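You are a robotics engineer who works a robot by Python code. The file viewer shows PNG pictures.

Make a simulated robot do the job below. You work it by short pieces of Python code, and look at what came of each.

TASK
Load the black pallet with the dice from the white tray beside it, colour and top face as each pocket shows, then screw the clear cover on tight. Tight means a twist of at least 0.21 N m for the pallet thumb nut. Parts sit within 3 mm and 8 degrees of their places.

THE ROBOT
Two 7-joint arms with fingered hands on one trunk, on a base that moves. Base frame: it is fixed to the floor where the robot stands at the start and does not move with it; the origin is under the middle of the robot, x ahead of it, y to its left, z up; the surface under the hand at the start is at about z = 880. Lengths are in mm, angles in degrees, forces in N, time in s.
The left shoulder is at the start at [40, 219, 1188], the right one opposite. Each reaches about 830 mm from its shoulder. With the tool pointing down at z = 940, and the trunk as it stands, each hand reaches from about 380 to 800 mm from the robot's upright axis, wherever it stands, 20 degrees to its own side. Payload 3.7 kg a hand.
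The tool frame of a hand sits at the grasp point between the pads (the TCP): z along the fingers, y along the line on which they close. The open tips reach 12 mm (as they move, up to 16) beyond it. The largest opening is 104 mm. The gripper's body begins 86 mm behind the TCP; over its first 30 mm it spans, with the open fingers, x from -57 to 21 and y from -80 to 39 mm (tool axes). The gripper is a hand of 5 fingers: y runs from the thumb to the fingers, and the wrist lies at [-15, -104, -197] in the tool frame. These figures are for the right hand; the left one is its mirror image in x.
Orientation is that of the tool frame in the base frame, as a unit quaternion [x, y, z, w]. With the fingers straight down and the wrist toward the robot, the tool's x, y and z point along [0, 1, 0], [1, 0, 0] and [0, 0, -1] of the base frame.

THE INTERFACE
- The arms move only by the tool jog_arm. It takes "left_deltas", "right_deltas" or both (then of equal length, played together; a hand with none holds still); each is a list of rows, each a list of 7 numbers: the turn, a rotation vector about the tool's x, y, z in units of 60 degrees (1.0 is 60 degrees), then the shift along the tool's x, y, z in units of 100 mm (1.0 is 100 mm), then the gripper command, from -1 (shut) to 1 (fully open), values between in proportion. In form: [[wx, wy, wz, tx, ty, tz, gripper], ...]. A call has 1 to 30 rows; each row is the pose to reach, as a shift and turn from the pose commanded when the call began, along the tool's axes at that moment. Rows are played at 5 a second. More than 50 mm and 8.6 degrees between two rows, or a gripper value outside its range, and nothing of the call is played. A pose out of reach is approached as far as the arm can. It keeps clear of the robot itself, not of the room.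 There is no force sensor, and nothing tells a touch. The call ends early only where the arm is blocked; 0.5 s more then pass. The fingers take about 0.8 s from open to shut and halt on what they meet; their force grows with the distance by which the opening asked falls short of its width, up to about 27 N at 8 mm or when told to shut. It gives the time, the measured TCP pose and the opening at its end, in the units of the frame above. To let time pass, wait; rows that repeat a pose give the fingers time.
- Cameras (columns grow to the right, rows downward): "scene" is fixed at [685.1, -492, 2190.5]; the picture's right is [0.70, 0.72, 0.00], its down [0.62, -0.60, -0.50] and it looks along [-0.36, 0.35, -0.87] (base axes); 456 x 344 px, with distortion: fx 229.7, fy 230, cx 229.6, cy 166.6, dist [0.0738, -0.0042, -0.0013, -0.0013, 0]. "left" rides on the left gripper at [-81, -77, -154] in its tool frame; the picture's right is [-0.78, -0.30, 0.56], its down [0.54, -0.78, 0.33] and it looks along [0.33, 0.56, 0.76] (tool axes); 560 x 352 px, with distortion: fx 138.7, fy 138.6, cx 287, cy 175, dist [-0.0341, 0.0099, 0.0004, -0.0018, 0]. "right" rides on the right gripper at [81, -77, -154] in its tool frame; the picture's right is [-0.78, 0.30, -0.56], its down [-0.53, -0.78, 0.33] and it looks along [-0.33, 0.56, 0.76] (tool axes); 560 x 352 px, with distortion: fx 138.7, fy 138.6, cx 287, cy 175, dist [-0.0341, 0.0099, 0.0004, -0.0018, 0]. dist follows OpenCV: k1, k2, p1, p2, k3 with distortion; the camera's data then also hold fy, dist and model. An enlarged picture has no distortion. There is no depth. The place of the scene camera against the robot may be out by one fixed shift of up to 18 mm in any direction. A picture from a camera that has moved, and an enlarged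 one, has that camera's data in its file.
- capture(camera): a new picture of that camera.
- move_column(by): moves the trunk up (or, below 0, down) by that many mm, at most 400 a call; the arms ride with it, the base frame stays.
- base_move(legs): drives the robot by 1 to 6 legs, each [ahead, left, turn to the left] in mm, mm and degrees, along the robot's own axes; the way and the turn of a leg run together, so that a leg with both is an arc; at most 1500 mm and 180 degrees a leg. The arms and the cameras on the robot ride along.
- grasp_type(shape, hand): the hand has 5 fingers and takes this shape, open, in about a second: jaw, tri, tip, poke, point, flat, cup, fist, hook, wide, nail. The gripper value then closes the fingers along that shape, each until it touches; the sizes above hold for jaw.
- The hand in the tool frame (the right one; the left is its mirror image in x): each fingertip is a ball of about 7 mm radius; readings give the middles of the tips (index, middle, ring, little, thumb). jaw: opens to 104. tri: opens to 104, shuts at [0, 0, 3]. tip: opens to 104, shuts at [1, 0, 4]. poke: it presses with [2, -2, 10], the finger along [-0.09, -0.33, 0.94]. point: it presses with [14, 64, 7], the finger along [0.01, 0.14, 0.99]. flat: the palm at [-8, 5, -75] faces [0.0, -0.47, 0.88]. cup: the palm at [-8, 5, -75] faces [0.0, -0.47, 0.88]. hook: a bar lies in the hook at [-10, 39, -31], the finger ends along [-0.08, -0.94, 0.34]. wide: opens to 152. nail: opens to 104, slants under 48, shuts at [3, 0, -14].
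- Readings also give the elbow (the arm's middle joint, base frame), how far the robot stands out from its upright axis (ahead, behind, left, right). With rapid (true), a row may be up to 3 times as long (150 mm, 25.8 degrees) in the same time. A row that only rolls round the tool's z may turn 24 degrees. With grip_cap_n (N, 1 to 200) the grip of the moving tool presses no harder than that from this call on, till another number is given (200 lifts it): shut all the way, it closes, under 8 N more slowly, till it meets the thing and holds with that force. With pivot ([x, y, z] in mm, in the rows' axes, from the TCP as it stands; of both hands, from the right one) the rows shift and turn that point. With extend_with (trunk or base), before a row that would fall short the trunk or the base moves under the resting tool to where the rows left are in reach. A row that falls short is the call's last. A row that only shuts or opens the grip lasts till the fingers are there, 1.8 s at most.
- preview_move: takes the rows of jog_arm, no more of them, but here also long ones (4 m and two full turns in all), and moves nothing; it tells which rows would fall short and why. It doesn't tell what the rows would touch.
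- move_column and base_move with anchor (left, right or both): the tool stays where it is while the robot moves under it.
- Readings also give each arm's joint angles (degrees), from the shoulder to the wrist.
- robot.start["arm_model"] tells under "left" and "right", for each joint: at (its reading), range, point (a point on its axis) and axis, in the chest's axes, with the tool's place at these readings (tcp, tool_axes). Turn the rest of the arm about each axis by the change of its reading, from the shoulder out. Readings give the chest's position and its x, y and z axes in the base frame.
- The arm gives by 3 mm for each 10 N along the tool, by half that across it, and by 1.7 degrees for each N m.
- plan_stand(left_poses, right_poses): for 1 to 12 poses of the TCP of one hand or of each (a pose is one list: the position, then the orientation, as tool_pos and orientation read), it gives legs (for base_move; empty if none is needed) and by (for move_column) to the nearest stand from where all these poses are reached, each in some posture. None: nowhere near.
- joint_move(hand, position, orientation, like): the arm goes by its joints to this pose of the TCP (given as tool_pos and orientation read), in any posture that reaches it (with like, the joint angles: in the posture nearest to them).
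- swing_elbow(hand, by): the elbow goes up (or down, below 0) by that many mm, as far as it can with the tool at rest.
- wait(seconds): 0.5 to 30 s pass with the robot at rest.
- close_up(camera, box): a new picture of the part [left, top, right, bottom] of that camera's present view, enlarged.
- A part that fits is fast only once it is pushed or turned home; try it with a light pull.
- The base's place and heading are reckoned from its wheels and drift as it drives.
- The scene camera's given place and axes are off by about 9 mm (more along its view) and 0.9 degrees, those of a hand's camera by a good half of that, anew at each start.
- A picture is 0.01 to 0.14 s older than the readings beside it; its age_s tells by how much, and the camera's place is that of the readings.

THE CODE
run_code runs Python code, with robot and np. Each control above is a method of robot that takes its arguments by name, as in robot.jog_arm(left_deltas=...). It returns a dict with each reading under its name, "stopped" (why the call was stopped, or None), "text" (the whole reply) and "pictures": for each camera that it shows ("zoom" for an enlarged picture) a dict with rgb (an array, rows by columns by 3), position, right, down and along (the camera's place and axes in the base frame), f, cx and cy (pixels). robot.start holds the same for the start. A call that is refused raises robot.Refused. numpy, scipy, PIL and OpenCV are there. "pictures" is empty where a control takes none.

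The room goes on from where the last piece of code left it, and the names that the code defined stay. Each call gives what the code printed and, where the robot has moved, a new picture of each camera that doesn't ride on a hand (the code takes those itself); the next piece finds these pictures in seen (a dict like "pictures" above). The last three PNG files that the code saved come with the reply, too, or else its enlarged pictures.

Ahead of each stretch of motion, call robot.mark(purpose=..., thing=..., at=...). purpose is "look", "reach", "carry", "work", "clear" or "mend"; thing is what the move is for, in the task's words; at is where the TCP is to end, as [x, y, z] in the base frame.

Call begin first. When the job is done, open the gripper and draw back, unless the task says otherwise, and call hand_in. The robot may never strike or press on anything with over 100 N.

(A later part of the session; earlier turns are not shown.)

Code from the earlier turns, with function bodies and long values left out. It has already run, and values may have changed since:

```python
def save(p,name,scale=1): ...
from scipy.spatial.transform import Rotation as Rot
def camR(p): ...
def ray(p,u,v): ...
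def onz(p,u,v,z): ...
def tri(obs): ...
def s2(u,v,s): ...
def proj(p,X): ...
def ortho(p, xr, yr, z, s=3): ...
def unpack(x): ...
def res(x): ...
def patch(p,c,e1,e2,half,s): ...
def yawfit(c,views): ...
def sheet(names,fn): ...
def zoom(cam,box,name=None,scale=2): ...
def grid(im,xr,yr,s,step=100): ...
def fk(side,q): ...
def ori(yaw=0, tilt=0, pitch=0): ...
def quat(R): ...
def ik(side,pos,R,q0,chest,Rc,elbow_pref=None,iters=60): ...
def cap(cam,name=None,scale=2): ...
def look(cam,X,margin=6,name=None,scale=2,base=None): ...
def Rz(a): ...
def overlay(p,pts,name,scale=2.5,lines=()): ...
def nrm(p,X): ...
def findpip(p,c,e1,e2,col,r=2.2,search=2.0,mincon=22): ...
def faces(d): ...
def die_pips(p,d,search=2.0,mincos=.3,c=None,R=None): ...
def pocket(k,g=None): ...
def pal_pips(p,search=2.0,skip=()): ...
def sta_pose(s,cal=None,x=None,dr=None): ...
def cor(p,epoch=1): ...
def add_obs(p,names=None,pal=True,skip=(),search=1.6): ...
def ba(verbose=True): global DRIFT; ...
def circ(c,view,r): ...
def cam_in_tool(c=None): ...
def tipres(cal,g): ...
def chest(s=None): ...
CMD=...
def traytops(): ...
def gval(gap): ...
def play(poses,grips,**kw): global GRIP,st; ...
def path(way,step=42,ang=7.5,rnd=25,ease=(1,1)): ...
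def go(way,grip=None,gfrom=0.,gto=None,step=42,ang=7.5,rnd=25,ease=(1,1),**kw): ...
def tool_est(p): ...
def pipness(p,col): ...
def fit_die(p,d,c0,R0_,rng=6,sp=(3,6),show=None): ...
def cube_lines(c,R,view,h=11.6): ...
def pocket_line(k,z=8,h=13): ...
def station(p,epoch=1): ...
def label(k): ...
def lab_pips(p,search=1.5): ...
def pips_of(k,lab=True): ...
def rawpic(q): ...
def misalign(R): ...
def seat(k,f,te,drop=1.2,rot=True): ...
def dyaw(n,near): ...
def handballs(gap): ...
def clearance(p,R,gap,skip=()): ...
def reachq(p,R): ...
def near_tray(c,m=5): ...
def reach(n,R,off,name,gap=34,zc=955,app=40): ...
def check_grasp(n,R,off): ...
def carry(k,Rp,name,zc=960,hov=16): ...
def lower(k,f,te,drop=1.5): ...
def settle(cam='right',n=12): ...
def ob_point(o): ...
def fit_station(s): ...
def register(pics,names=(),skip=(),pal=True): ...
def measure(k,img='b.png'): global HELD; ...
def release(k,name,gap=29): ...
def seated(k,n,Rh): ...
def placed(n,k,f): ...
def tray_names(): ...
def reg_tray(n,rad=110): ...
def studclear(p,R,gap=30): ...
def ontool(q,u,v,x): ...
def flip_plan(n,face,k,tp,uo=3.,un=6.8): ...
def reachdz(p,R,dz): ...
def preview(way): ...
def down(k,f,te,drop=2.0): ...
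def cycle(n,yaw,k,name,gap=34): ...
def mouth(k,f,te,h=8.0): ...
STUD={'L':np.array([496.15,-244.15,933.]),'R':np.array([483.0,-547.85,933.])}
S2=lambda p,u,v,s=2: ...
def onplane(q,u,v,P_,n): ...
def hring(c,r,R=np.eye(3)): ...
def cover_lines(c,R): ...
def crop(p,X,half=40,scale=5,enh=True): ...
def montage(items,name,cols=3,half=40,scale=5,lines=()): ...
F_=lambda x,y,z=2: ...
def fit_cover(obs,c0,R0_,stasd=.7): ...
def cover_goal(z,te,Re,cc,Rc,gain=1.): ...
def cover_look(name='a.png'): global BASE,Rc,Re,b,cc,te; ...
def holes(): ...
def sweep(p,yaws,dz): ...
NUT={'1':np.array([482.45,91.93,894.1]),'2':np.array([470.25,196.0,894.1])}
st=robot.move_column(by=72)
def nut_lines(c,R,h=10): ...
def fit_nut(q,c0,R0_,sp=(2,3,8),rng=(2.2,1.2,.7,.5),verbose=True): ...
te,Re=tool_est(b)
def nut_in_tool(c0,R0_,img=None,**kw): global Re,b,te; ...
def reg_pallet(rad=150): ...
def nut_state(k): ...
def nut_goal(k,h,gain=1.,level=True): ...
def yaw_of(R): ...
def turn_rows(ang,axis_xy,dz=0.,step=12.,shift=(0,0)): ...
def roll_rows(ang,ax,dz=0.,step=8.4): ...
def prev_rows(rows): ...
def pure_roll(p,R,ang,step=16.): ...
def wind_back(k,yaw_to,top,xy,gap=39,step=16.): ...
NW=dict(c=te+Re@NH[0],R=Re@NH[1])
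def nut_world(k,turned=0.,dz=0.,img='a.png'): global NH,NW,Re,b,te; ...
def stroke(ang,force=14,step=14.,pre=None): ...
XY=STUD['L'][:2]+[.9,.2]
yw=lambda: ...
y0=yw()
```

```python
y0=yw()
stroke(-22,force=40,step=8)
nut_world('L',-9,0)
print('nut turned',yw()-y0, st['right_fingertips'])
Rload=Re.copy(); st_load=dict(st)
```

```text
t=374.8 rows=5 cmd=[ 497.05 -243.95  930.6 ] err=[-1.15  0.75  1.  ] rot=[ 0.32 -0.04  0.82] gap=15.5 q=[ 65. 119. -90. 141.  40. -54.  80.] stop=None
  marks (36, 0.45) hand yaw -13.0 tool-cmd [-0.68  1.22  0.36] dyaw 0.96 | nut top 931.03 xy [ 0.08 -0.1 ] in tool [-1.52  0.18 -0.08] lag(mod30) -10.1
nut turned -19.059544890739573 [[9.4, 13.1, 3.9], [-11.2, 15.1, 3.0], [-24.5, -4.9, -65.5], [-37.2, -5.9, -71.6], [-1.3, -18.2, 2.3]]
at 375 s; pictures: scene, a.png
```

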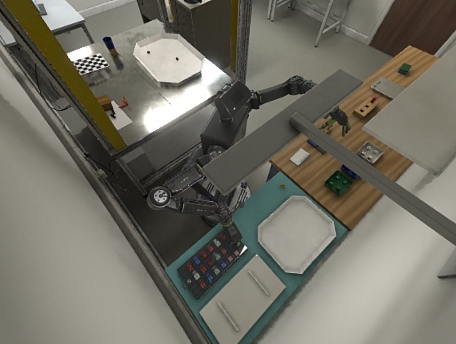

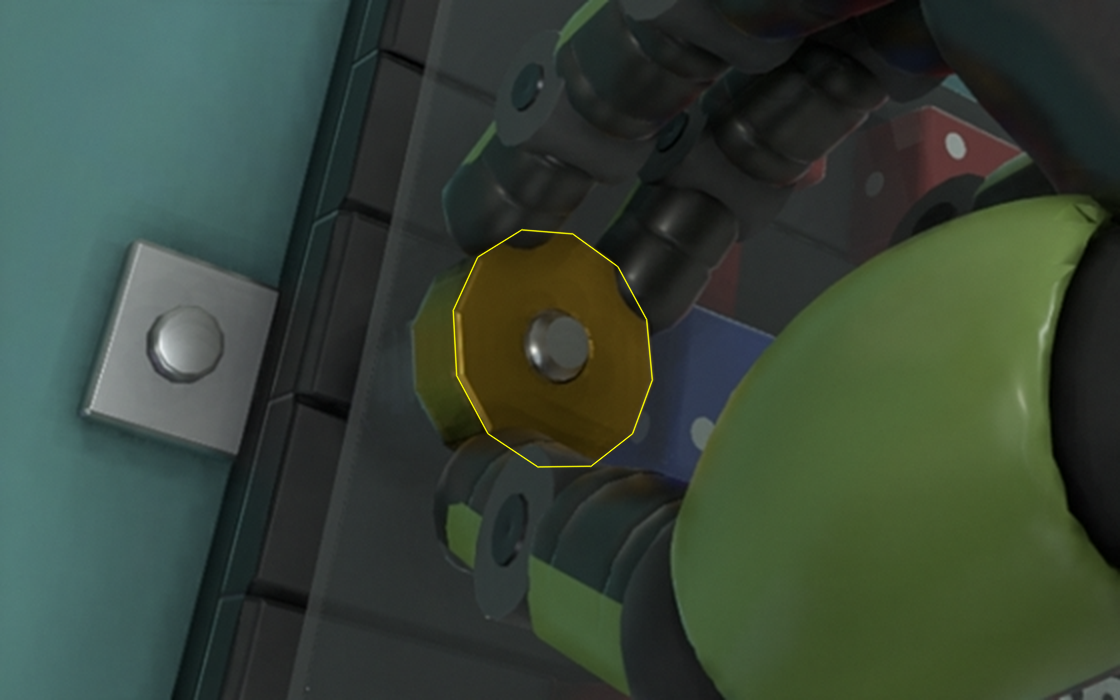

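```python
robot.mark(purpose='clear',thing='first thumb nut',at=[497,-244,931])
play([(CMD[0].copy(),CMD[1])]*2,[gval(40)]*2)
y0=yw()
nut_world('L',0,0)
print('nut turned',yw()-y0,'spring back',yaw_of(Re)-yaw_of(Rload), np.degrees(Rot.from_matrix(Re@Rload.T).as_rotvec()))
```

```text
t=376.5 rows=2 cmd=[ 497.05 -243.95  930.6 ] err=[-0.85 -0.15  0.5 ] rot=[ 0.23 -0.11 -0.07] gap=39.1 q=[ 65. 119. -90. 141.  40. -55.  81.] stop=None
  marks (33, 0.39) hand yaw -13.0 tool-cmd [-1.   -0.1   0.69] dyaw 0.06 | nut top 931.26 xy [ 0.05 -0.01] in tool [-0.08  0.17  0.03] lag(mod30) 0.9
nut turned 0.9285611134480973 spring back -0.9049485709160923 [-0.12  0.11 -0.91]
at 376 s; pictures: scene, a.png
```

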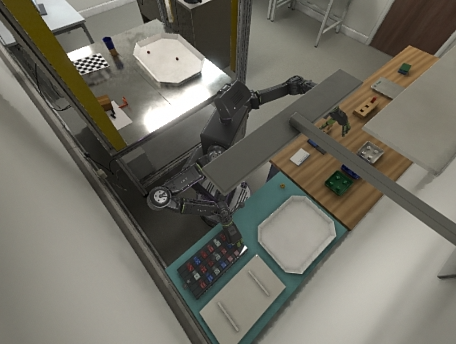

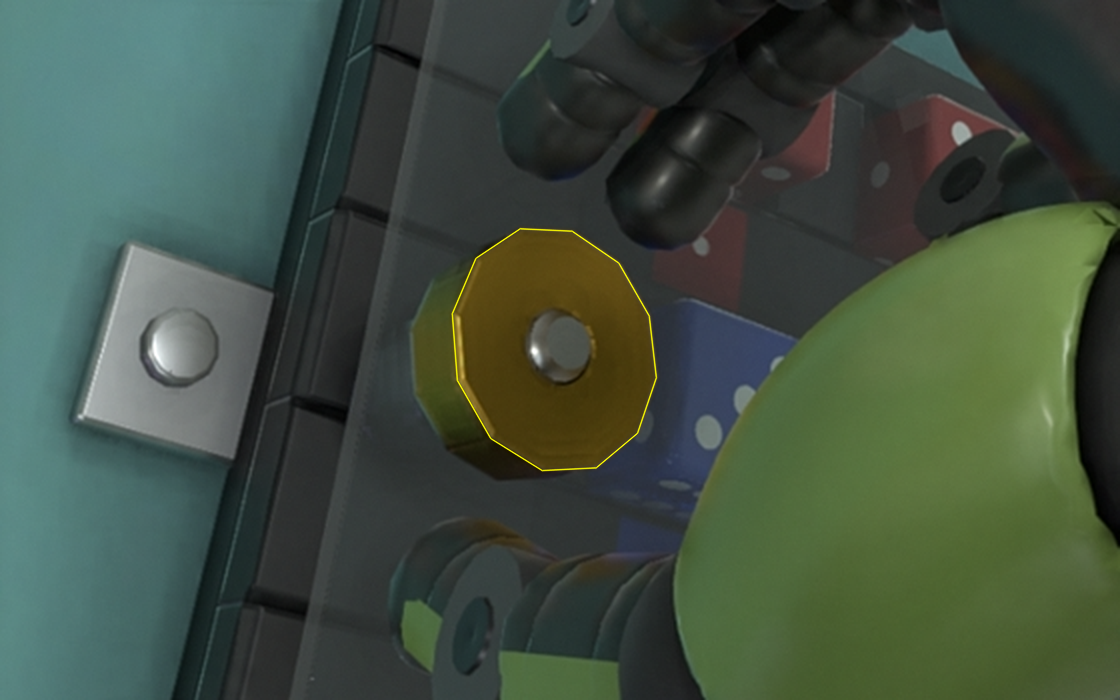

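```python
robot.mark(purpose='work',thing='first thumb nut',at=[497,-244,931])
y0=yw()
stroke(-23,force=40,step=8)
nut_world('L',-9,0,img=None)
print('nut turned',yw()-y0, st['right_fingertips'])
y0=yw()
stroke(-23,force=40,step=8)
nut_world('L',-9,0)
print('nut turned',yw()-y0, st['right_fingertips'])
Rload=Re.copy()
```

```text
t=379.0 rows=5 cmd=[ 497.05 -243.95  930.6 ] err=[-1.15  2.15  0.6 ] rot=[-0.05 -0.41  0.26] gap=15.3 q=[ 67. 110. -88. 143.  40. -78. 105.] stop=None
  marks (18, 0.44) hand yaw -36.0 tool-cmd [-0.32  1.25 -0.36] dyaw 0.30 | nut top 931.55 xy [-0.13  0.4 ] in tool [-1.27  0.04 -1.32] lag(mod30) 8.8
nut turned -0.21837033965447006 [[8.9, 13.8, 3.4], [-9.9, 14.6, 2.9], [-24.7, -4.6, -64.9], [-36.5, -5.5, -69.8], [-7.7, -17.1, 2.0]]
t=380.4 rows=5 cmd=[ 497.05 -243.95  930.6 ] err=[ 0.95  2.55 -1.  ] rot=[ 0.03 -0.11  0.8 ] gap=16.2 q=[ 68. 100. -86. 140.  49. -98. 125.] stop=None
  marks (42, 0.3) hand yaw -59.0 tool-cmd [ 1.44  2.73 -0.05] dyaw 1.02 | nut top 931.02 xy [ 0.12 -0.06] in tool [-3.47  1.36 -0.48] lag(mod30) 5.4
nut turned -3.626875243343619 [[8.9, 13.8, 3.4], [-10.1, 16.8, 2.5], [-24.7, -4.6, -64.9], [-37.4, -6.2, -69.6], [-5.3, -16.2, 1.9]]
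at 380 s; pictures: scene, a.png
```

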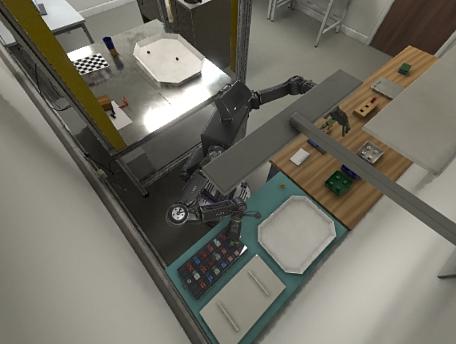

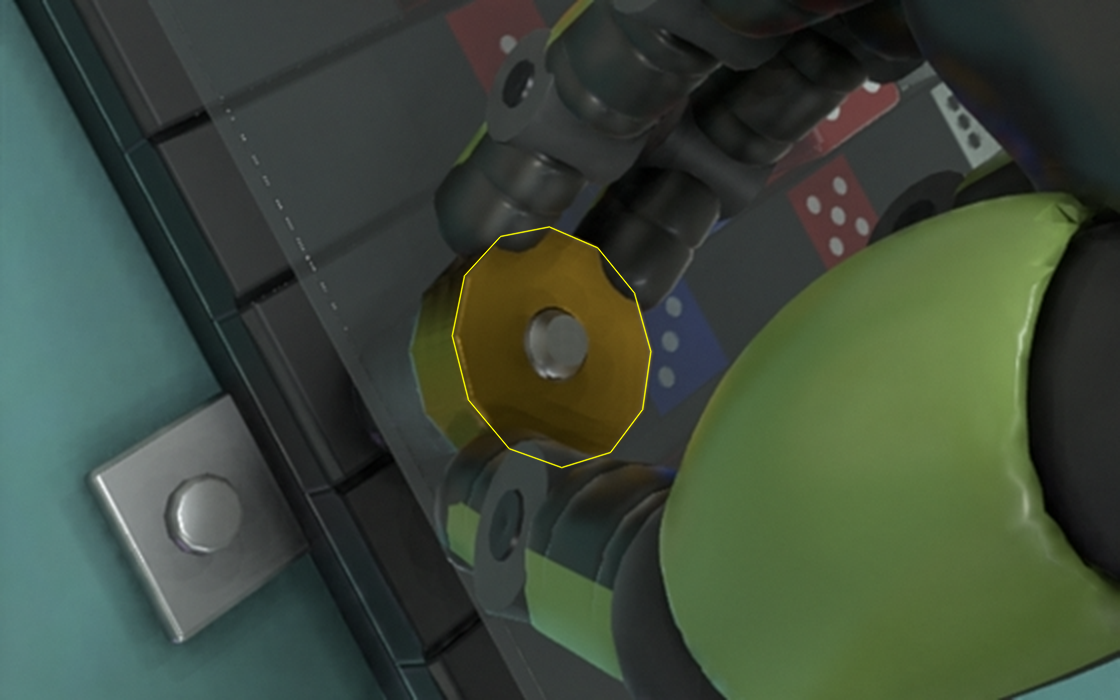

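```python
print(NUT)
n2=np.array(NUT['2'][:3],float) if not isinstance(NUT['2'],dict) else NUT['2']['c']
for yy in (38.9,68.9,98.9):
    way=[(np.array([497.5,-243,962.]),ori(-57)),(np.array([520,-150,985.]),ori(-25)),(np.array([500,100,975.]),ori(yy-15)),(n2+[0,0,45],ori(yy)),(n2+[0,0,16],ori(yy))]
    print(yy); print(preview(way))
    print(reachq(n2+[0,0,0],ori(yy)))
```

```text
{'1': array([482.45,  91.93, 894.1 ]), '2': array([470.25, 196.  , 894.1 ])}
38.9
(16, 'right hand would fall short: row 6, 7, 8, 9 (row 6: joint 4 at its end (1 is at the shoulder); short by 10.0 mm and 3.0 degrees; another posture of the arm reaches the last pose; with extend_with the robot looks for a place from which the rows are in reach)\nright fingertips at the last pose, as now bent (base frame): [[474.0, 212.0, 907.0], [489.0, 199.0, 908.0], [481.0, 173.0, 976.0], [488.0, 163.0, 981.0], [459.0, 181.0, 909.0]]')
(array([ 68.,  36., -87., 124.,  35., -81.,  75.]), np.float64(0.0), array([ 489., -160., 1089.]))
68.9
(20, 'right hand would fall short: row 7, 8, 9, 10, 11 (row 7: joint 4 at its end (1 is at the shoulder); short by 23.0 mm and 8.0 degrees; another posture of the arm reaches the last pose; with extend_with the robot looks for a place from which the rows are in reach)\nright fingertips at the last pose, as now bent (base frame): [[466.0, 212.0, 907.0], [485.0, 208.0, 908.0], [491.0, 182.0, 976.0], [502.0, 177.0, 981.0], [468.0, 178.0, 909.0]]')
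(array([ 63.,  42., -78., 120.,  49., -63.,  35.]), np.float64(0.0), array([ 475., -199., 1077.]))
98.9
(24, 'right hand would fall short: row 7, 8, 9, 10, 11 (row 7: joint 4 at its end (1 is at the shoulder); short by 17.0 mm and 8.0 degrees; another posture of the arm reaches the last pose; with extend_with the robot looks for a place from which the rows are in reach)\nright fingertips at the last pose, as now bent (base frame): [[458.0, 208.0, 907.0], [476.0, 214.0, 908.0], [495.0, 195.0, 976.0], [507.0, 196.0, 981.0], [477.0, 180.0, 909.0]]')
(array([ 64.,  42., -75., 110.,  78., -57., -12.]), np.float64(0.0), array([ 477., -197., 1081.]))
at 380 s; pictures: scene
```

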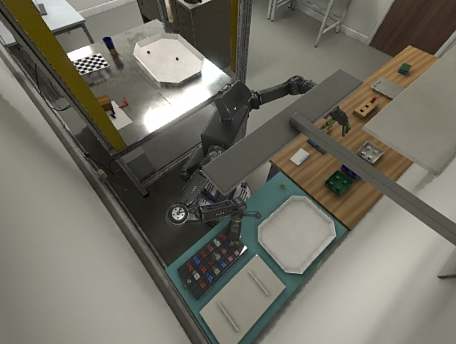

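```python
yy=38.9
for X in (550,580):
    way=[(np.array([499,-243,956.]),ori(-56)),(np.array([X,-170,962.]),ori(-33)),(np.array([X,20,960.]),ori(10)),(n2+[6,-14,45],ori(yy-3)),(n2+[0,0,16],ori(yy))]
    print(X); print(preview(way))
# return path
for yr in (8.9,):
  print(reachq(STUD['R']+[0,0,20],ori(yr)))
```

```text
550
(16, 'every row is in reach\nright fingertips at the last pose, as now bent (base frame): [[474.0, 212.0, 907.0], [489.0, 199.0, 908.0], [481.0, 173.0, 976.0], [488.0, 163.0, 981.0], [459.0, 181.0, 909.0]]')
580
(17, 'every row is in reach\nright fingertips at the last pose, as now bent (base frame): [[474.0, 212.0, 907.0], [489.0, 199.0, 908.0], [481.0, 173.0, 976.0], [488.0, 163.0, 981.0], [459.0, 181.0, 909.0]]')
(array([  2., 122., -94.,  75.,  51.,  50.,  68.]), np.float64(0.0), array([ 299., -369., 1337.]))
at 380 s; pictures: scene
```

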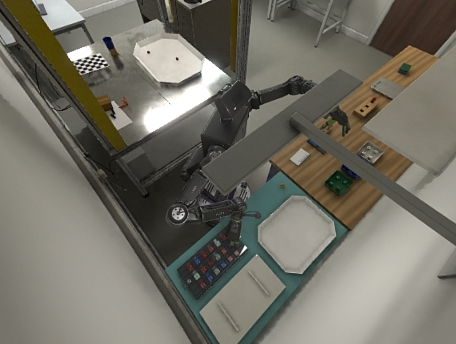

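```python
robot.mark(purpose='clear',thing='first thumb nut',at=[497,-244,931])
play([(CMD[0].copy(),CMD[1])],[gval(40)])
yy=38.9;X=550
robot.mark(purpose='reach',thing='second thumb nut',at=[float(v) for v in n2])
way=[(np.array([498,-243.5,956.]),ori(-56)),(np.array([X,-170,962.]),ori(-33)),(np.array([X,20,960.]),ori(10)),(n2+[6,-14,45],ori(yy-3)),(n2+[0,0,16],ori(yy))]
go(way,rnd=14)
b=settle();te,Re=tool_est(b);pn=look('right',[n2],24,base=b);q=cor(pn)
f=fit_nut(q,n2,Rz(8.9))
overlay(q,[],'a.png',2,nut_lines(*f)[:1])
print(f[0],np.degrees(np.arctan2(f[1][1,0],f[1][0,0])),'in tool',Re.T@(f[0]-te),'te-cmd',te-CMD[0])
```

```text
t=381.9 rows=1 cmd=[ 497.05 -243.95  930.6 ] err=[-0.45  0.95  0.8 ] rot=[ 0.19  0.17 -0.04] gap=41.4 q=[ 69. 100. -85. 139.  49. -98. 126.] stop=None
t=386.2 rows=16 cmd=[470.25 196.   910.1 ] err=[-0.95  0.5  -0.2 ] rot=[-0.31  0.15 -0.34] gap=41.4 q=[ 74.  36. -90. 125.  38. -82.  78.] stop=None
nut: few edges 0
Traceback (most recent call last):
  File "code115", line 9, in <module>
    overlay(q,[],'a.png',2,nut_lines(*f)[:1])
                           ~~~~~~~~~^^^^
TypeError: nut_lines() argument after * must be an iterable, not NoneType
at 386 s; pictures: scene, 1056_zoom.png
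```

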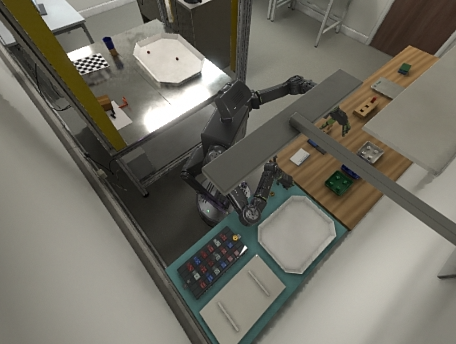

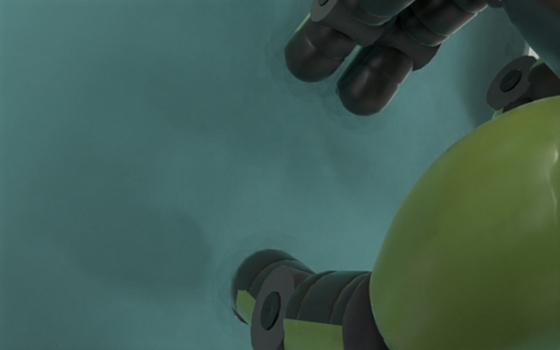

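```python
b=cap('right')
from PIL import Image
im=Image.fromarray(b['rgb']).resize((1120,704),Image.LANCZOS)
from PIL import ImageDraw
d=ImageDraw.Draw(im)
for k in NUT:
    uv=proj(b,np.array([NUT[k]]))[0]*2
    d.ellipse([uv[0]-6,uv[1]-6,uv[0]+6,uv[1]+6],outline='red');d.text((uv[0]+8,uv[1]),k,fill='red')
    print(k,uv/2, proj(seen['scene'],np.array([NUT[k]]))[0])
im.save('b.png')
zoom('scene',[250,160,320,225],'a.png',2.5)
```

```text
1 [317.24 264.3 ] [275.15 194.19]
2 [281.39 202.16] [284.45 182.12]
at 386 s; pictures: b.png, a.png
```

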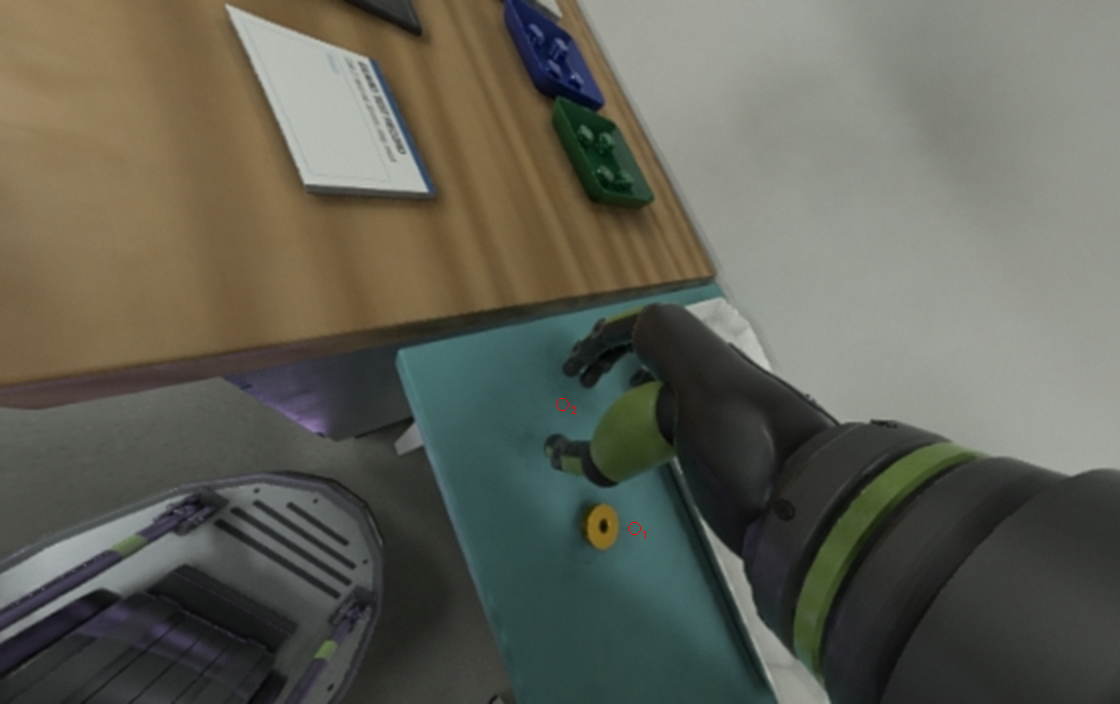

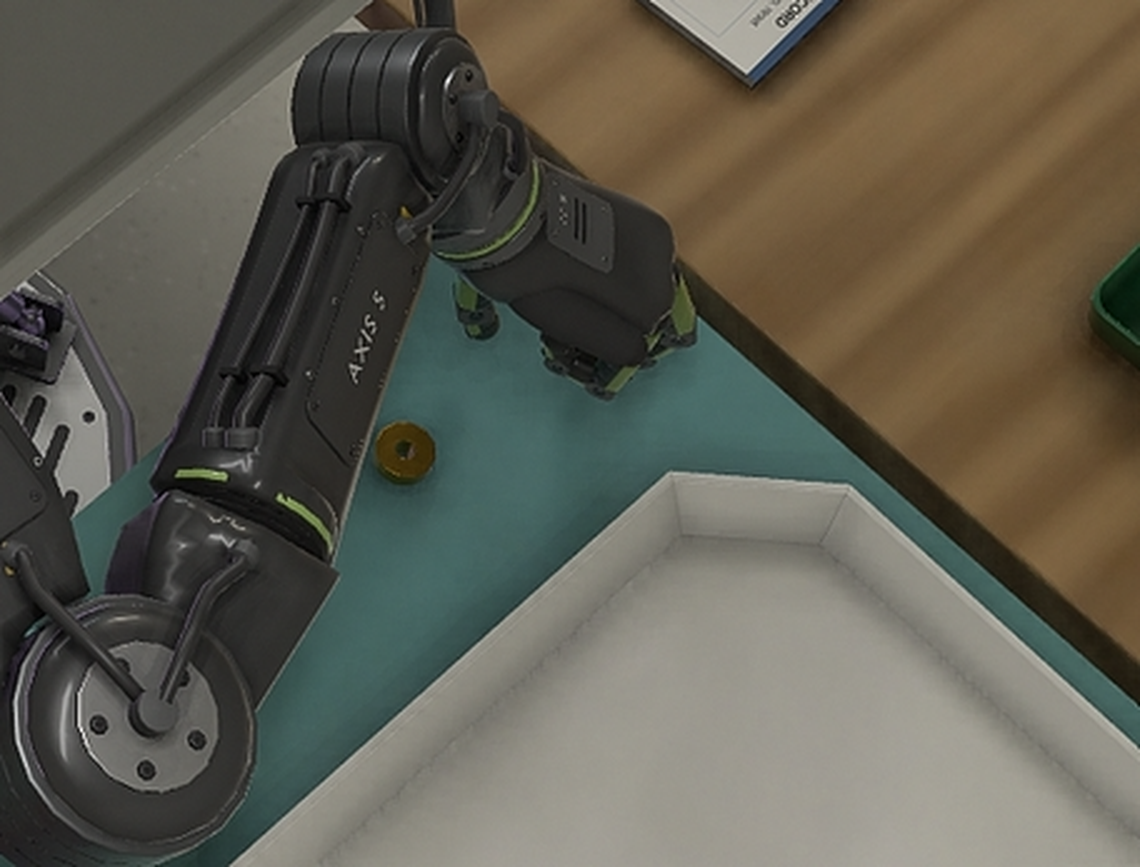

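```python
import os,glob
print(os.getcwd()); fs=sorted(glob.glob('*.png'),key=os.path.getmtime); print(len(fs),fs[-30:])
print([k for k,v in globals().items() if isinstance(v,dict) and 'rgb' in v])
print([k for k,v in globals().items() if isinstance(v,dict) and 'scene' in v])
```

```text
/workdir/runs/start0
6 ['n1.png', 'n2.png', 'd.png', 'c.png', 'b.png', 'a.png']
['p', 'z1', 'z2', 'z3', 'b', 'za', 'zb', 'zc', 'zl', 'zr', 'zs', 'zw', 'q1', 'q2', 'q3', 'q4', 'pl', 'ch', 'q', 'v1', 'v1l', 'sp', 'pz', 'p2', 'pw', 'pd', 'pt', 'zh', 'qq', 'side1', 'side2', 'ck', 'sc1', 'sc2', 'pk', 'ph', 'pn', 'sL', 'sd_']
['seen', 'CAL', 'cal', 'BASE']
at 386 s; pictures: none, as the robot has not moved
```

```python
print(os.listdir('.'), os.listdir('..'))
for k in ['z1','z2','z3','za','zb','zc','zl','zr','zs','zw','sc1','sc2','sp','pz','zh','pw']:
    v=globals()[k]; print(k,v['rgb'].shape,np.round(v['position']),round(v['f']),v.get('file'),[ (kk,np.round(proj(v,np.array([NUT[kk]]))[0])) for kk in NUT])
s=seen['scene'];print(s.keys())
im=Image.fromarray(s['rgb'][160:225,245:325]).resize((960,780),Image.BICUBIC);im.save('c.png')
s0=robot.start['pictures']['scene']
im=Image.fromarray(s0['rgb'][160:225,245:325]).resize((960,780),Image.BICUBIC);im.save('d.png')
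```

```text
['now.json', '.link', '.new', 'a.png', '.mark', 'c.png', '.shown', 'n1.png', 'd.png', 'n2.png', 'printed.txt', 'pics', 'b.png'] ['start0']
z1 (347, 456, 3) [ 685. -492. 2190.] 1114 None [('1', array([ 528., -162.])), ('2', array([ 572., -220.]))]
z2 (347, 456, 3) [ 685. -492. 2190.] 920 None [('1', array([144.,  17.])), ('2', array([181., -31.]))]
z3 (350, 560, 3) [ 393. -217. 1346.] 412 None [('1', array([-266., -105.])), ('2', array([-516., -201.]))]
za (347, 456, 3) [ 685. -492. 2190.] 899 None [('1', array([ 358., -214.])), ('2', array([ 394., -261.]))]
zb (350, 560, 3) [ 483.  109. 1359.] 715 None [('1', array([347., 144.])), ('2', array([159., 245.]))]
zc (350, 560, 3) [ 393. -217. 1346.] 1062 None [('1', array([-898., -347.])), ('2', array([-1540.,  -595.]))]
zl (350, 560, 3) [ 483.  109. 1359.] 488 None [('1', array([297., 435.])), ('2', array([168., 504.]))]
zr (350, 560, 3) [ 393. -217. 1346.] 393 None [('1', array([ 18., 250.])), ('2', array([-219.,  158.]))]
zs (347, 456, 3) [ 685. -492. 2190.] 1493 None [('1', array([109., -49.])), ('2', array([ 169., -127.]))]
zw (347, 456, 3) [ 685. -492. 2190.] 449 None [('1', array([259.,  67.])), ('2', array([277.,  43.]))]
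sc1 (347, 456, 3) [ 685. -492. 2190.] 1931 None [('1', array([ 337., -558.])), ('2', array([ 414., -660.]))]
sc2 (347, 456, 3) [ 685. -492. 2190.] 1593 None [('1', array([ 563., -648.])), ('2', array([ 628., -731.]))]
sp (347, 456, 3) [ 685. -492. 2190.] 1114 None [('1', array([ 528., -162.])), ('2', array([ 572., -220.]))]
pz (350, 560, 3) [ 511.   36. 1345.] 811 None [('1', array([-387., -418.])), ('2', array([-608., -609.]))]
zh (347, 456, 3) [ 685. -492. 2190.] 1425 None [('1', array([ 819., -180.])), ('2', array([ 876., -255.]))]
pw (350, 560, 3) [ 417. -306. 1166.] 470 None [('1', array([-1854.,  -775.])), ('2', array([-5278., -2087.]))]
dict_keys(['position', 'right', 'down', 'along', 'f', 'cx', 'cy', 'fy', 'dist', 'model', 'age_s', 'rgb'])
at 386 s; pictures: c.png, d.png
```

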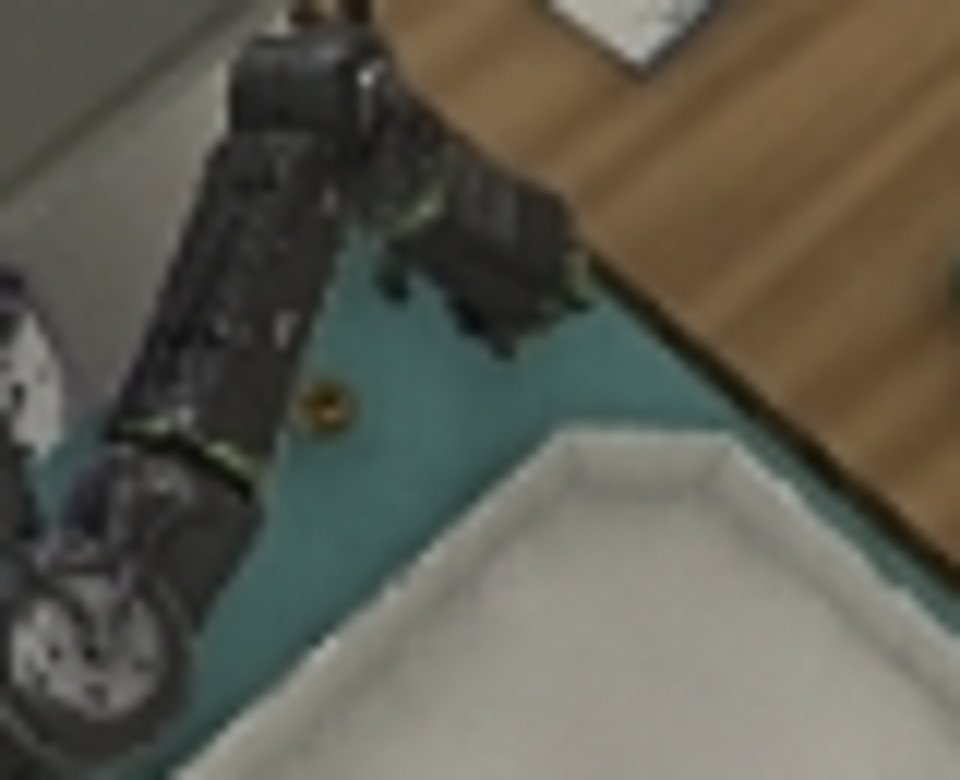

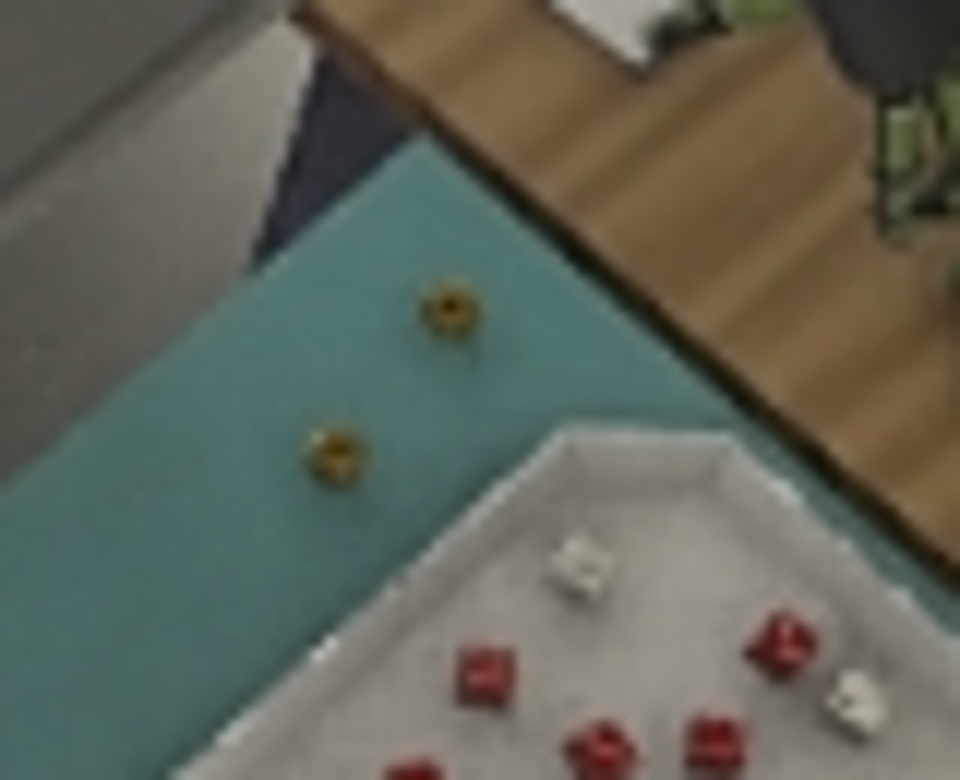

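```python
b=settle();te,Re=tool_est(b)
# rough place from the wide picture
from scipy.optimize import least_squares
r=least_squares(lambda x: proj(b,np.array([[x[0],x[1],894.1]]))[0]-np.array([603,526])/2,[462,100]);c0=np.r_[r.x,894.1];print(c0)
pn=look('right',[c0],26,base=b);q=cor(pn)
res=[]
for dy in (0,10,20):
    f=fit_nut(q,c0,Rz(dy),sp=(3,.3,10))
    if f is not None:
        print(f[0],np.degrees(np.arctan2(f[1][1,0],f[1][0,0])));res.append(f)
overlay(q,[],'a.png',2,nut_lines(*res[0])[:1] if res else [])
print(st['chest position'],st['trunk travel left (down, up)'],st['right_fingertips'],st['right_tool_pos'],te)
```

```text
[459.37 110.67 894.1 ]
nut fit: edges 60 inl 60 x [ 3.11 -1.35  0.08  0.03  0.3  13.59] sd [0.15 0.15 0.25 0.14 0.16 0.42]
[462.48 109.31 894.18] 13.585229843011215
nut fit: edges 60 inl 60 x [ 3.07 -1.33  0.13  0.06  0.34  3.82] sd [0.14 0.15 0.24 0.14 0.16 0.39]
[462.45 109.34 894.23] 13.818920418168931
nut fit: edges 60 inl 60 x [ 3.07 -1.33  0.13  0.02  0.35 -6.1 ] sd [0.15 0.15 0.24 0.14 0.15 0.39]
[462.45 109.34 894.23] 13.902481710313525
[66.2, 75.0, 1187.7] [-425.0, 46.0] [[8.4, 27.3, 3.4], [-9.4, 27.7, 3.8], [-25.6, -7.3, -54.9], [-37.0, -7.8, -61.1], [-0.4, -28.4, 2.6]] [469.3, 196.5, 909.9] [469.45 195.92 909.22]
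at 386 s; pictures: a.png
```

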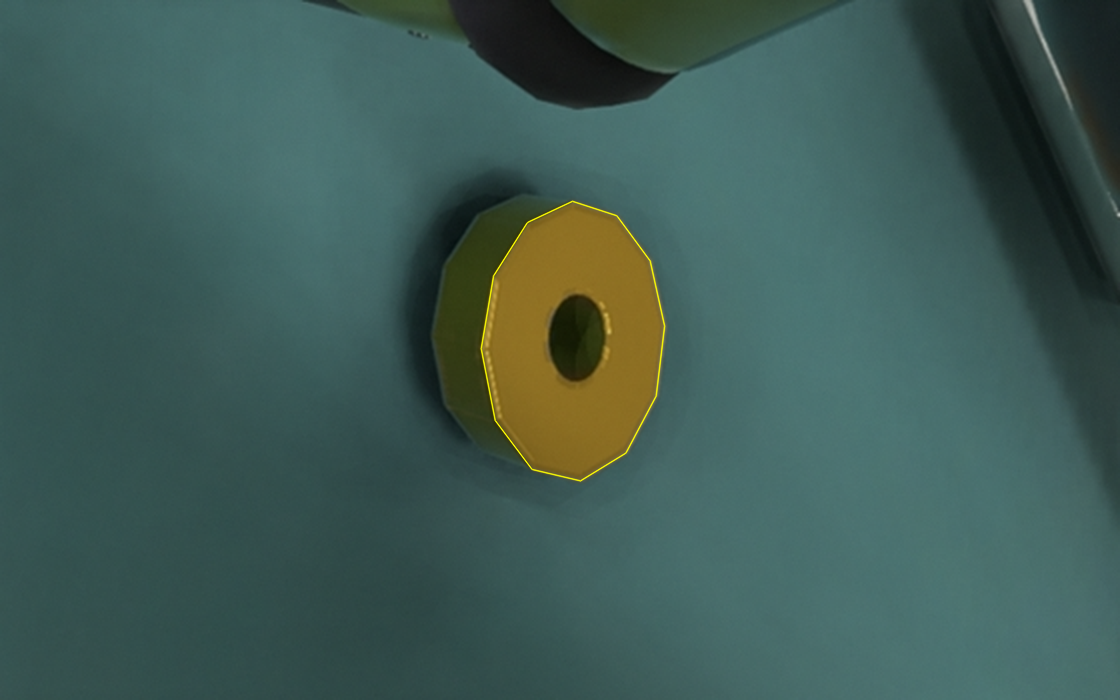

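```python
n2=np.array([462.45,109.33,894.15]);yy=43.8
robot.mark(purpose='reach',thing='second thumb nut',at=[float(v) for v in n2])
off=np.array([.6,0,.3])
way=[(np.array([468,170,920.]),ori(40)),(n2+[1,4,24],ori(yy)),(n2+off+[0,0,10],ori(yy)),(n2+off,ori(yy))]
print(preview(way))
go(way,rnd=8,step=20)
b=settle();te,Re=tool_est(b);pn=look('right',[n2],24,base=b);q=cor(pn)
f=fit_nut(q,n2,Rz(13.8))
overlay(q,[],'a.png',2,nut_lines(*f)[:1] if f else [])
print(f[0],np.degrees(np.arctan2(f[1][1,0],f[1][0,0])),'in tool',Re.T@(f[0]-te),'te-cmd',te-CMD[0])
```

```text
(4, 'every row is in reach\nright fingertips at the last pose, as now bent (base frame): [[476.0, 134.0, 891.0], [488.0, 121.0, 891.0], [474.0, 86.0, 950.0], [482.0, 77.0, 956.0], [441.0, 89.0, 892.0]]')
t=388.0 rows=7 cmd=[463.05 109.33 894.45] err=[-1.15  0.77  1.85] rot=[ 0.26  0.02 -0.06] gap=41.4 q=[ 71.  55. -92. 137.  34. -71.  71.] stop=None
nut fit: edges 60 inl 58 x [-1.63  1.65  1.15 -0.3  -0.17  0.04] sd [0.16 0.02 0.24 0.22 0.22 0.44]
[460.82 110.98 895.3 ] 13.836058321111166 in tool [ 0.27 -1.13 -0.  ] te-cmd [-1.24  2.23  0.85]
at 388 s; pictures: scene, a.png
```

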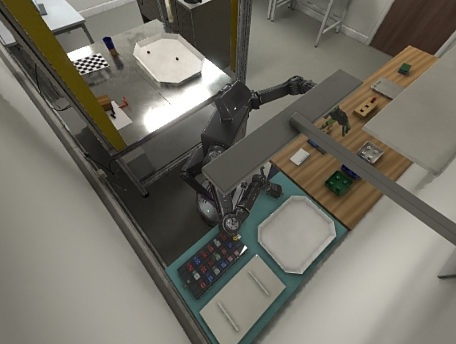

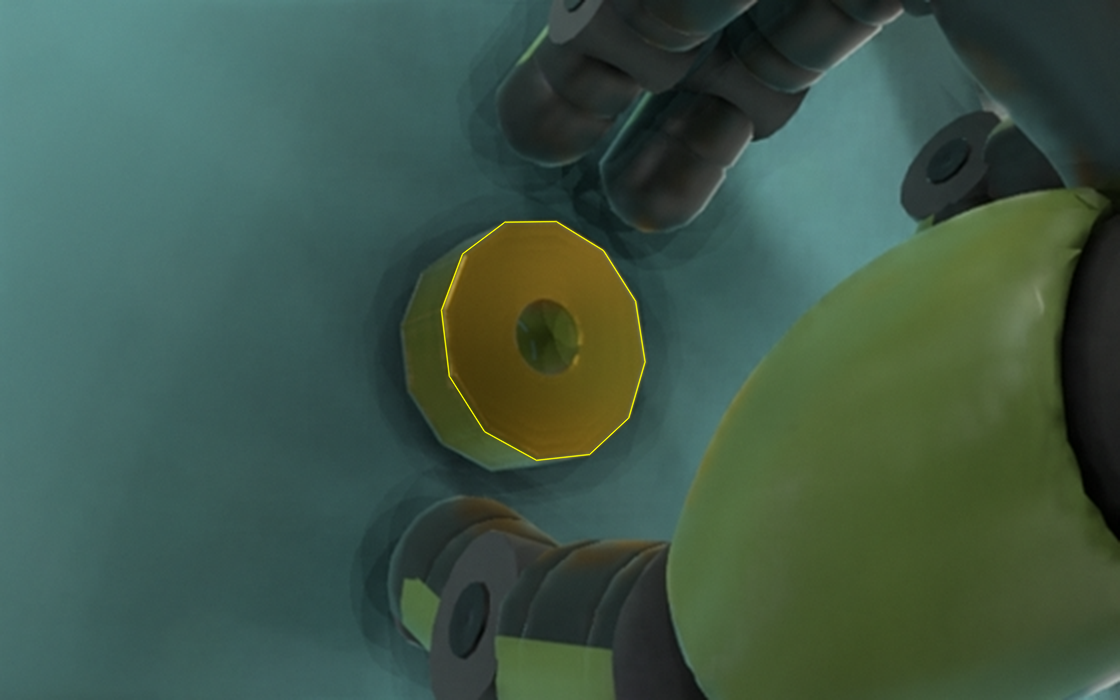

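```python
NH=(Re.T@(f[0]-te),Re.T@f[1])
play([(CMD[0].copy(),CMD[1])],[-1],grip_cap_n=12)
NH=nut_in_tool(NH[0]*[1,0,1],NH[1],img='a.png')
print(NH[0],np.degrees((Re@NH[1])[:2,2]))
S=STUD['R']
for X in (550,570):
    way=[(CMD[0]+[0,0,25],ori(43.8)),(np.array([X-10,20,960.]),ori(35)),(np.array([X,-170,972.]),ori(22)),(np.array([X-10,-400,974.]),ori(12)),(S+[6,12,36],ori(6)),(S+[0,0,22],ori(5))]
    print(X,preview(way))
```

```text
t=389.3 rows=1 cmd=[463.05 109.33 894.45] err=[-1.05  0.57  1.85] rot=[ 0.26  0.02 -0.06] gap=22.2 q=[ 71.  55. -92. 137.  34. -71.  71.] stop=None
nut fit: edges 56 inl 55 x [-1.92 -0.72 -0.13 -0.67  0.26 -2.43] sd [0.18 0.03 0.27 0.26 0.23 0.49]
[ 1.08 -1.88  0.13] [0.11 0.96]
550 (19, 'every row is in reach\nright fingertips at the last pose, as now bent (base frame): [[498.0, -537.0, 951.0], [498.0, -556.0, 951.0], [477.0, -573.0, 1010.0], [477.0, -586.0, 1016.0], [461.0, -550.0, 952.0]]')
570 (20, 'every row is in reach\nright fingertips at the last pose, as now bent (base frame): [[498.0, -537.0, 951.0], [498.0, -556.0, 951.0], [477.0, -573.0, 1010.0], [477.0, -586.0, 1016.0], [461.0, -550.0, 952.0]]')
at 389 s; pictures: scene, a.png
```

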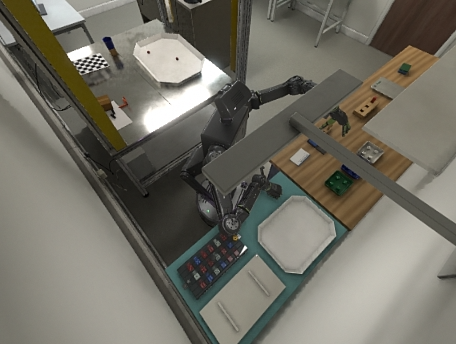

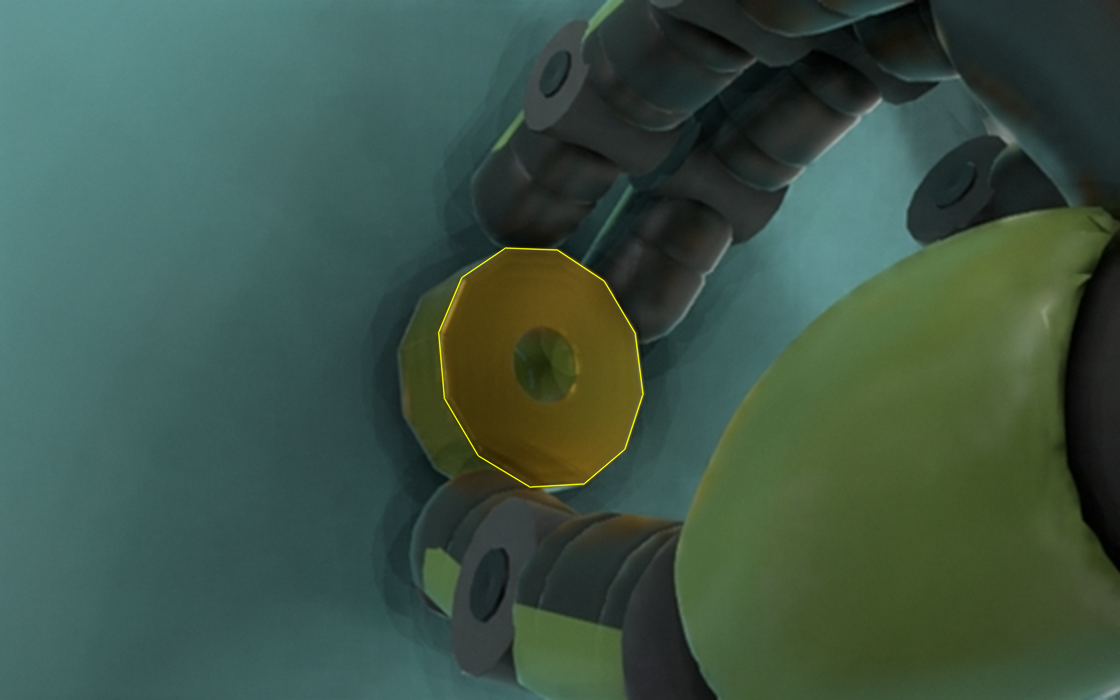

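```python
X=555;R5=ori(5)
end=S+[0,0,5]-R5@(NH[0]+[0,0,14])
robot.mark(purpose='carry',thing='second thumb nut',at=[float(v) for v in end])
way=[(CMD[0]+[0,0,34],ori(43.8)),(np.array([X-10,20,965.]),ori(35)),(np.array([X,-170,975.]),ori(22)),(np.array([X-10,-400,977.]),ori(12)),(end+[5,10,16],ori(6)),(end,R5)]
go(way,rnd=14)
print(reg_pallet())
NH=nut_in_tool(*NH,img='a.png');nut_state('R')
```

```text
t=393.8 rows=20 cmd=[ 484.97 -548.76  952.13] err=[-3.37 -3.74 -0.13] rot=[-0.25  0.07 -0.06] gap=20.6 q=[ 94. 129. -97.  77. 111. -55. -41.] stop=None
((92, 0.35), array([0.05, 0.06, 0.01, 0.06, 0.5 , 0.  ]))
nut fit: edges 44 inl 40 x [ 1.89  0.15  0.04 -1.77 -0.88  0.44] sd [0.18 0.16 0.34 0.31 0.26 0.49]
tool-cmd [-2.25 -3.54 -0.48] in tool [1.06 0.01 0.09] | top 951.55 bottom-stud [-0.37 -4.14  4.57] top xy [-0.36 -3.4 ] axis [0.04 3.03] yaw -27.0
at 394 s; pictures: scene, a.png
```

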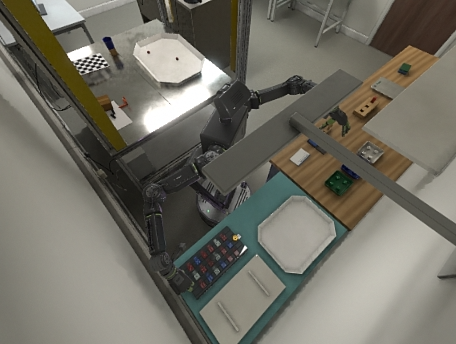

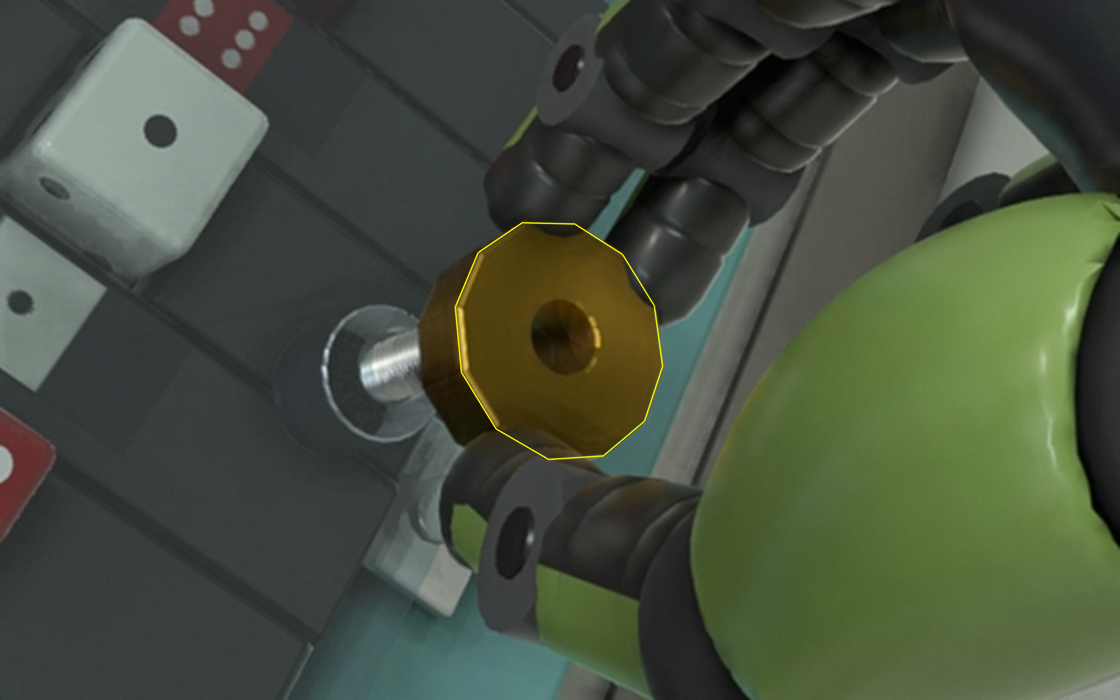

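```python
print(st['right_elbow'])
NH=nut_in_tool(*NH);nut_state('R')
p_,R_=nut_goal('R',1.5,gain=.7)
print(p_-CMD[0],np.degrees(Rot.from_matrix(R_@CMD[1].T).as_rotvec()))
play([(p_,R_)]*2,[-1]*2)
print(reg_pallet())
NH=nut_in_tool(*NH,img='a.png');nut_state('R')
```

```text
[130.4, -421.9, 1174.0]
nut fit: edges 43 inl 40 x [-0.16  0.13  0.35  0.15  0.01 -0.12] sd [0.18 0.16 0.34 0.31 0.25 0.51]
tool-cmd [-2.25 -3.54 -0.48] in tool [ 1.2  -0.13 -0.26] | top 951.9 bottom-stud [-0.53 -3.97  4.91] top xy [-0.52 -3.26] axis [0.06 2.88] yaw -27.1
[-0.15  2.42 -3.44] [ 2.02 -0.04  0.  ]
t=395.2 rows=2 cmd=[ 484.82 -546.34  948.69] err=[-2.82 -2.46  1.51] rot=[0.01 0.21 0.03] gap=20.6 q=[ 95. 129. -98.  76. 113. -56. -41.] stop=None
((92, 0.37), array([-0.01,  0.07,  0.01, -0.64, -0.  , -0.25]))
nut fit: edges 42 inl 40 x [ 0.06 -0.05 -0.13 -0.13  0.08  0.02] sd [0.17 0.14 0.34 0.31 0.25 0.49]
tool-cmd [-1.95 -2.15  0.36] in tool [ 1.14 -0.07 -0.13] | top 949.22 bottom-stud [-0.37  0.31  2.22] top xy [-0.31  0.48] axis [0.26 0.7 ] yaw -27.0
at 395 s; pictures: scene, a.png
```

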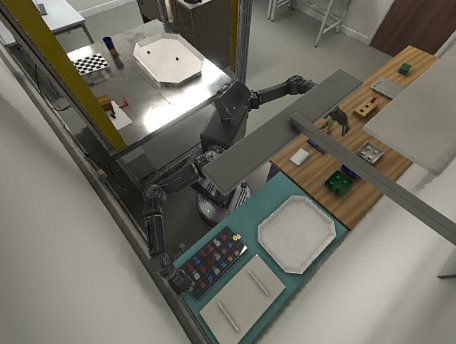

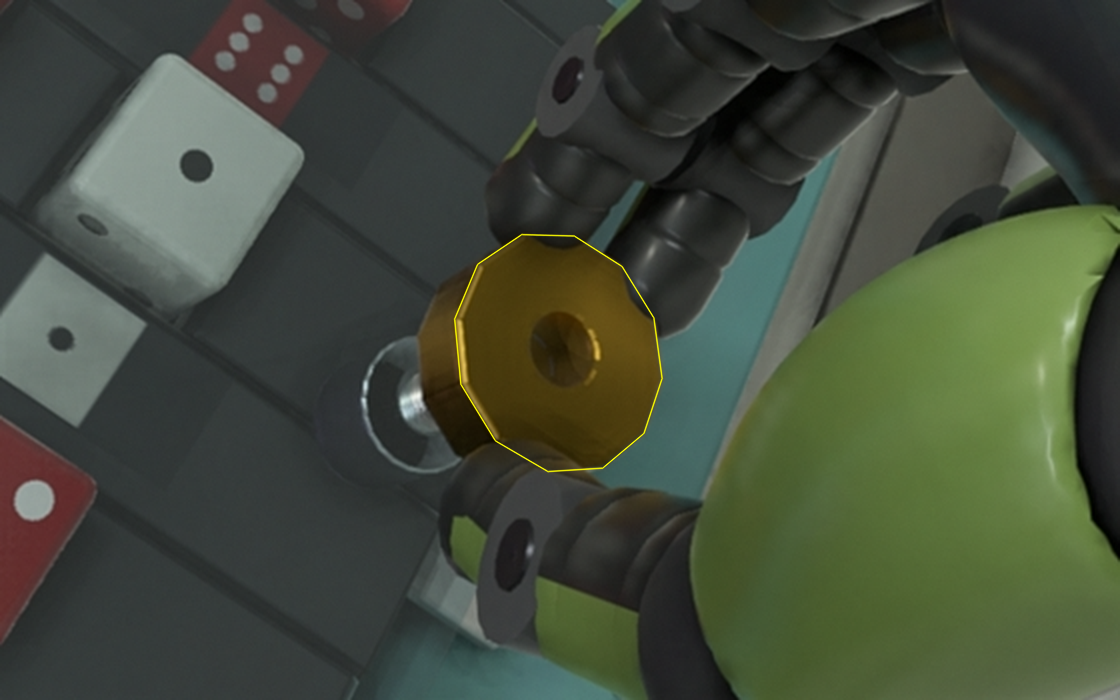

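```python
p_,R_=nut_goal('R',-2.2,gain=1.)
print(p_-CMD[0])
p1=p_+[0,0,2.6]
play([(p1,R_),(p_+[0,0,1.2],R_),(p_,R_)],[-1]*3)
print(reg_pallet())
NH=nut_in_tool(*NH,img='a.png');nut_state('R')
```

```text
[ 0.37 -0.31 -4.42]
t=396.1 rows=3 cmd=[ 485.19 -546.65  944.27] err=[-2.89 -0.65  0.03] rot=[ 0.    0.21 -0.05] gap=20.9 q=[ 95. 128. -98.  76. 113. -56. -41.] stop=None
((93, 0.37), array([-0.  ,  0.07,  0.01, -0.65, -0.54, -0.22]))
nut fit: edges 45 inl 42 x [-0.18 -0.07  0.04 -1.92 -0.3   0.04] sd [0.16 0.13 0.31 0.3  0.26 0.47]
tool-cmd [-1.55 -0.97  0.68] in tool [ 1.09 -0.26 -0.17] | top 945.16 bottom-stud [ 0.29  0.63 -1.83] top xy [0.28 1.28] axis [-0.04  2.67] yaw -27.0
at 396 s; pictures: scene, a.png
```

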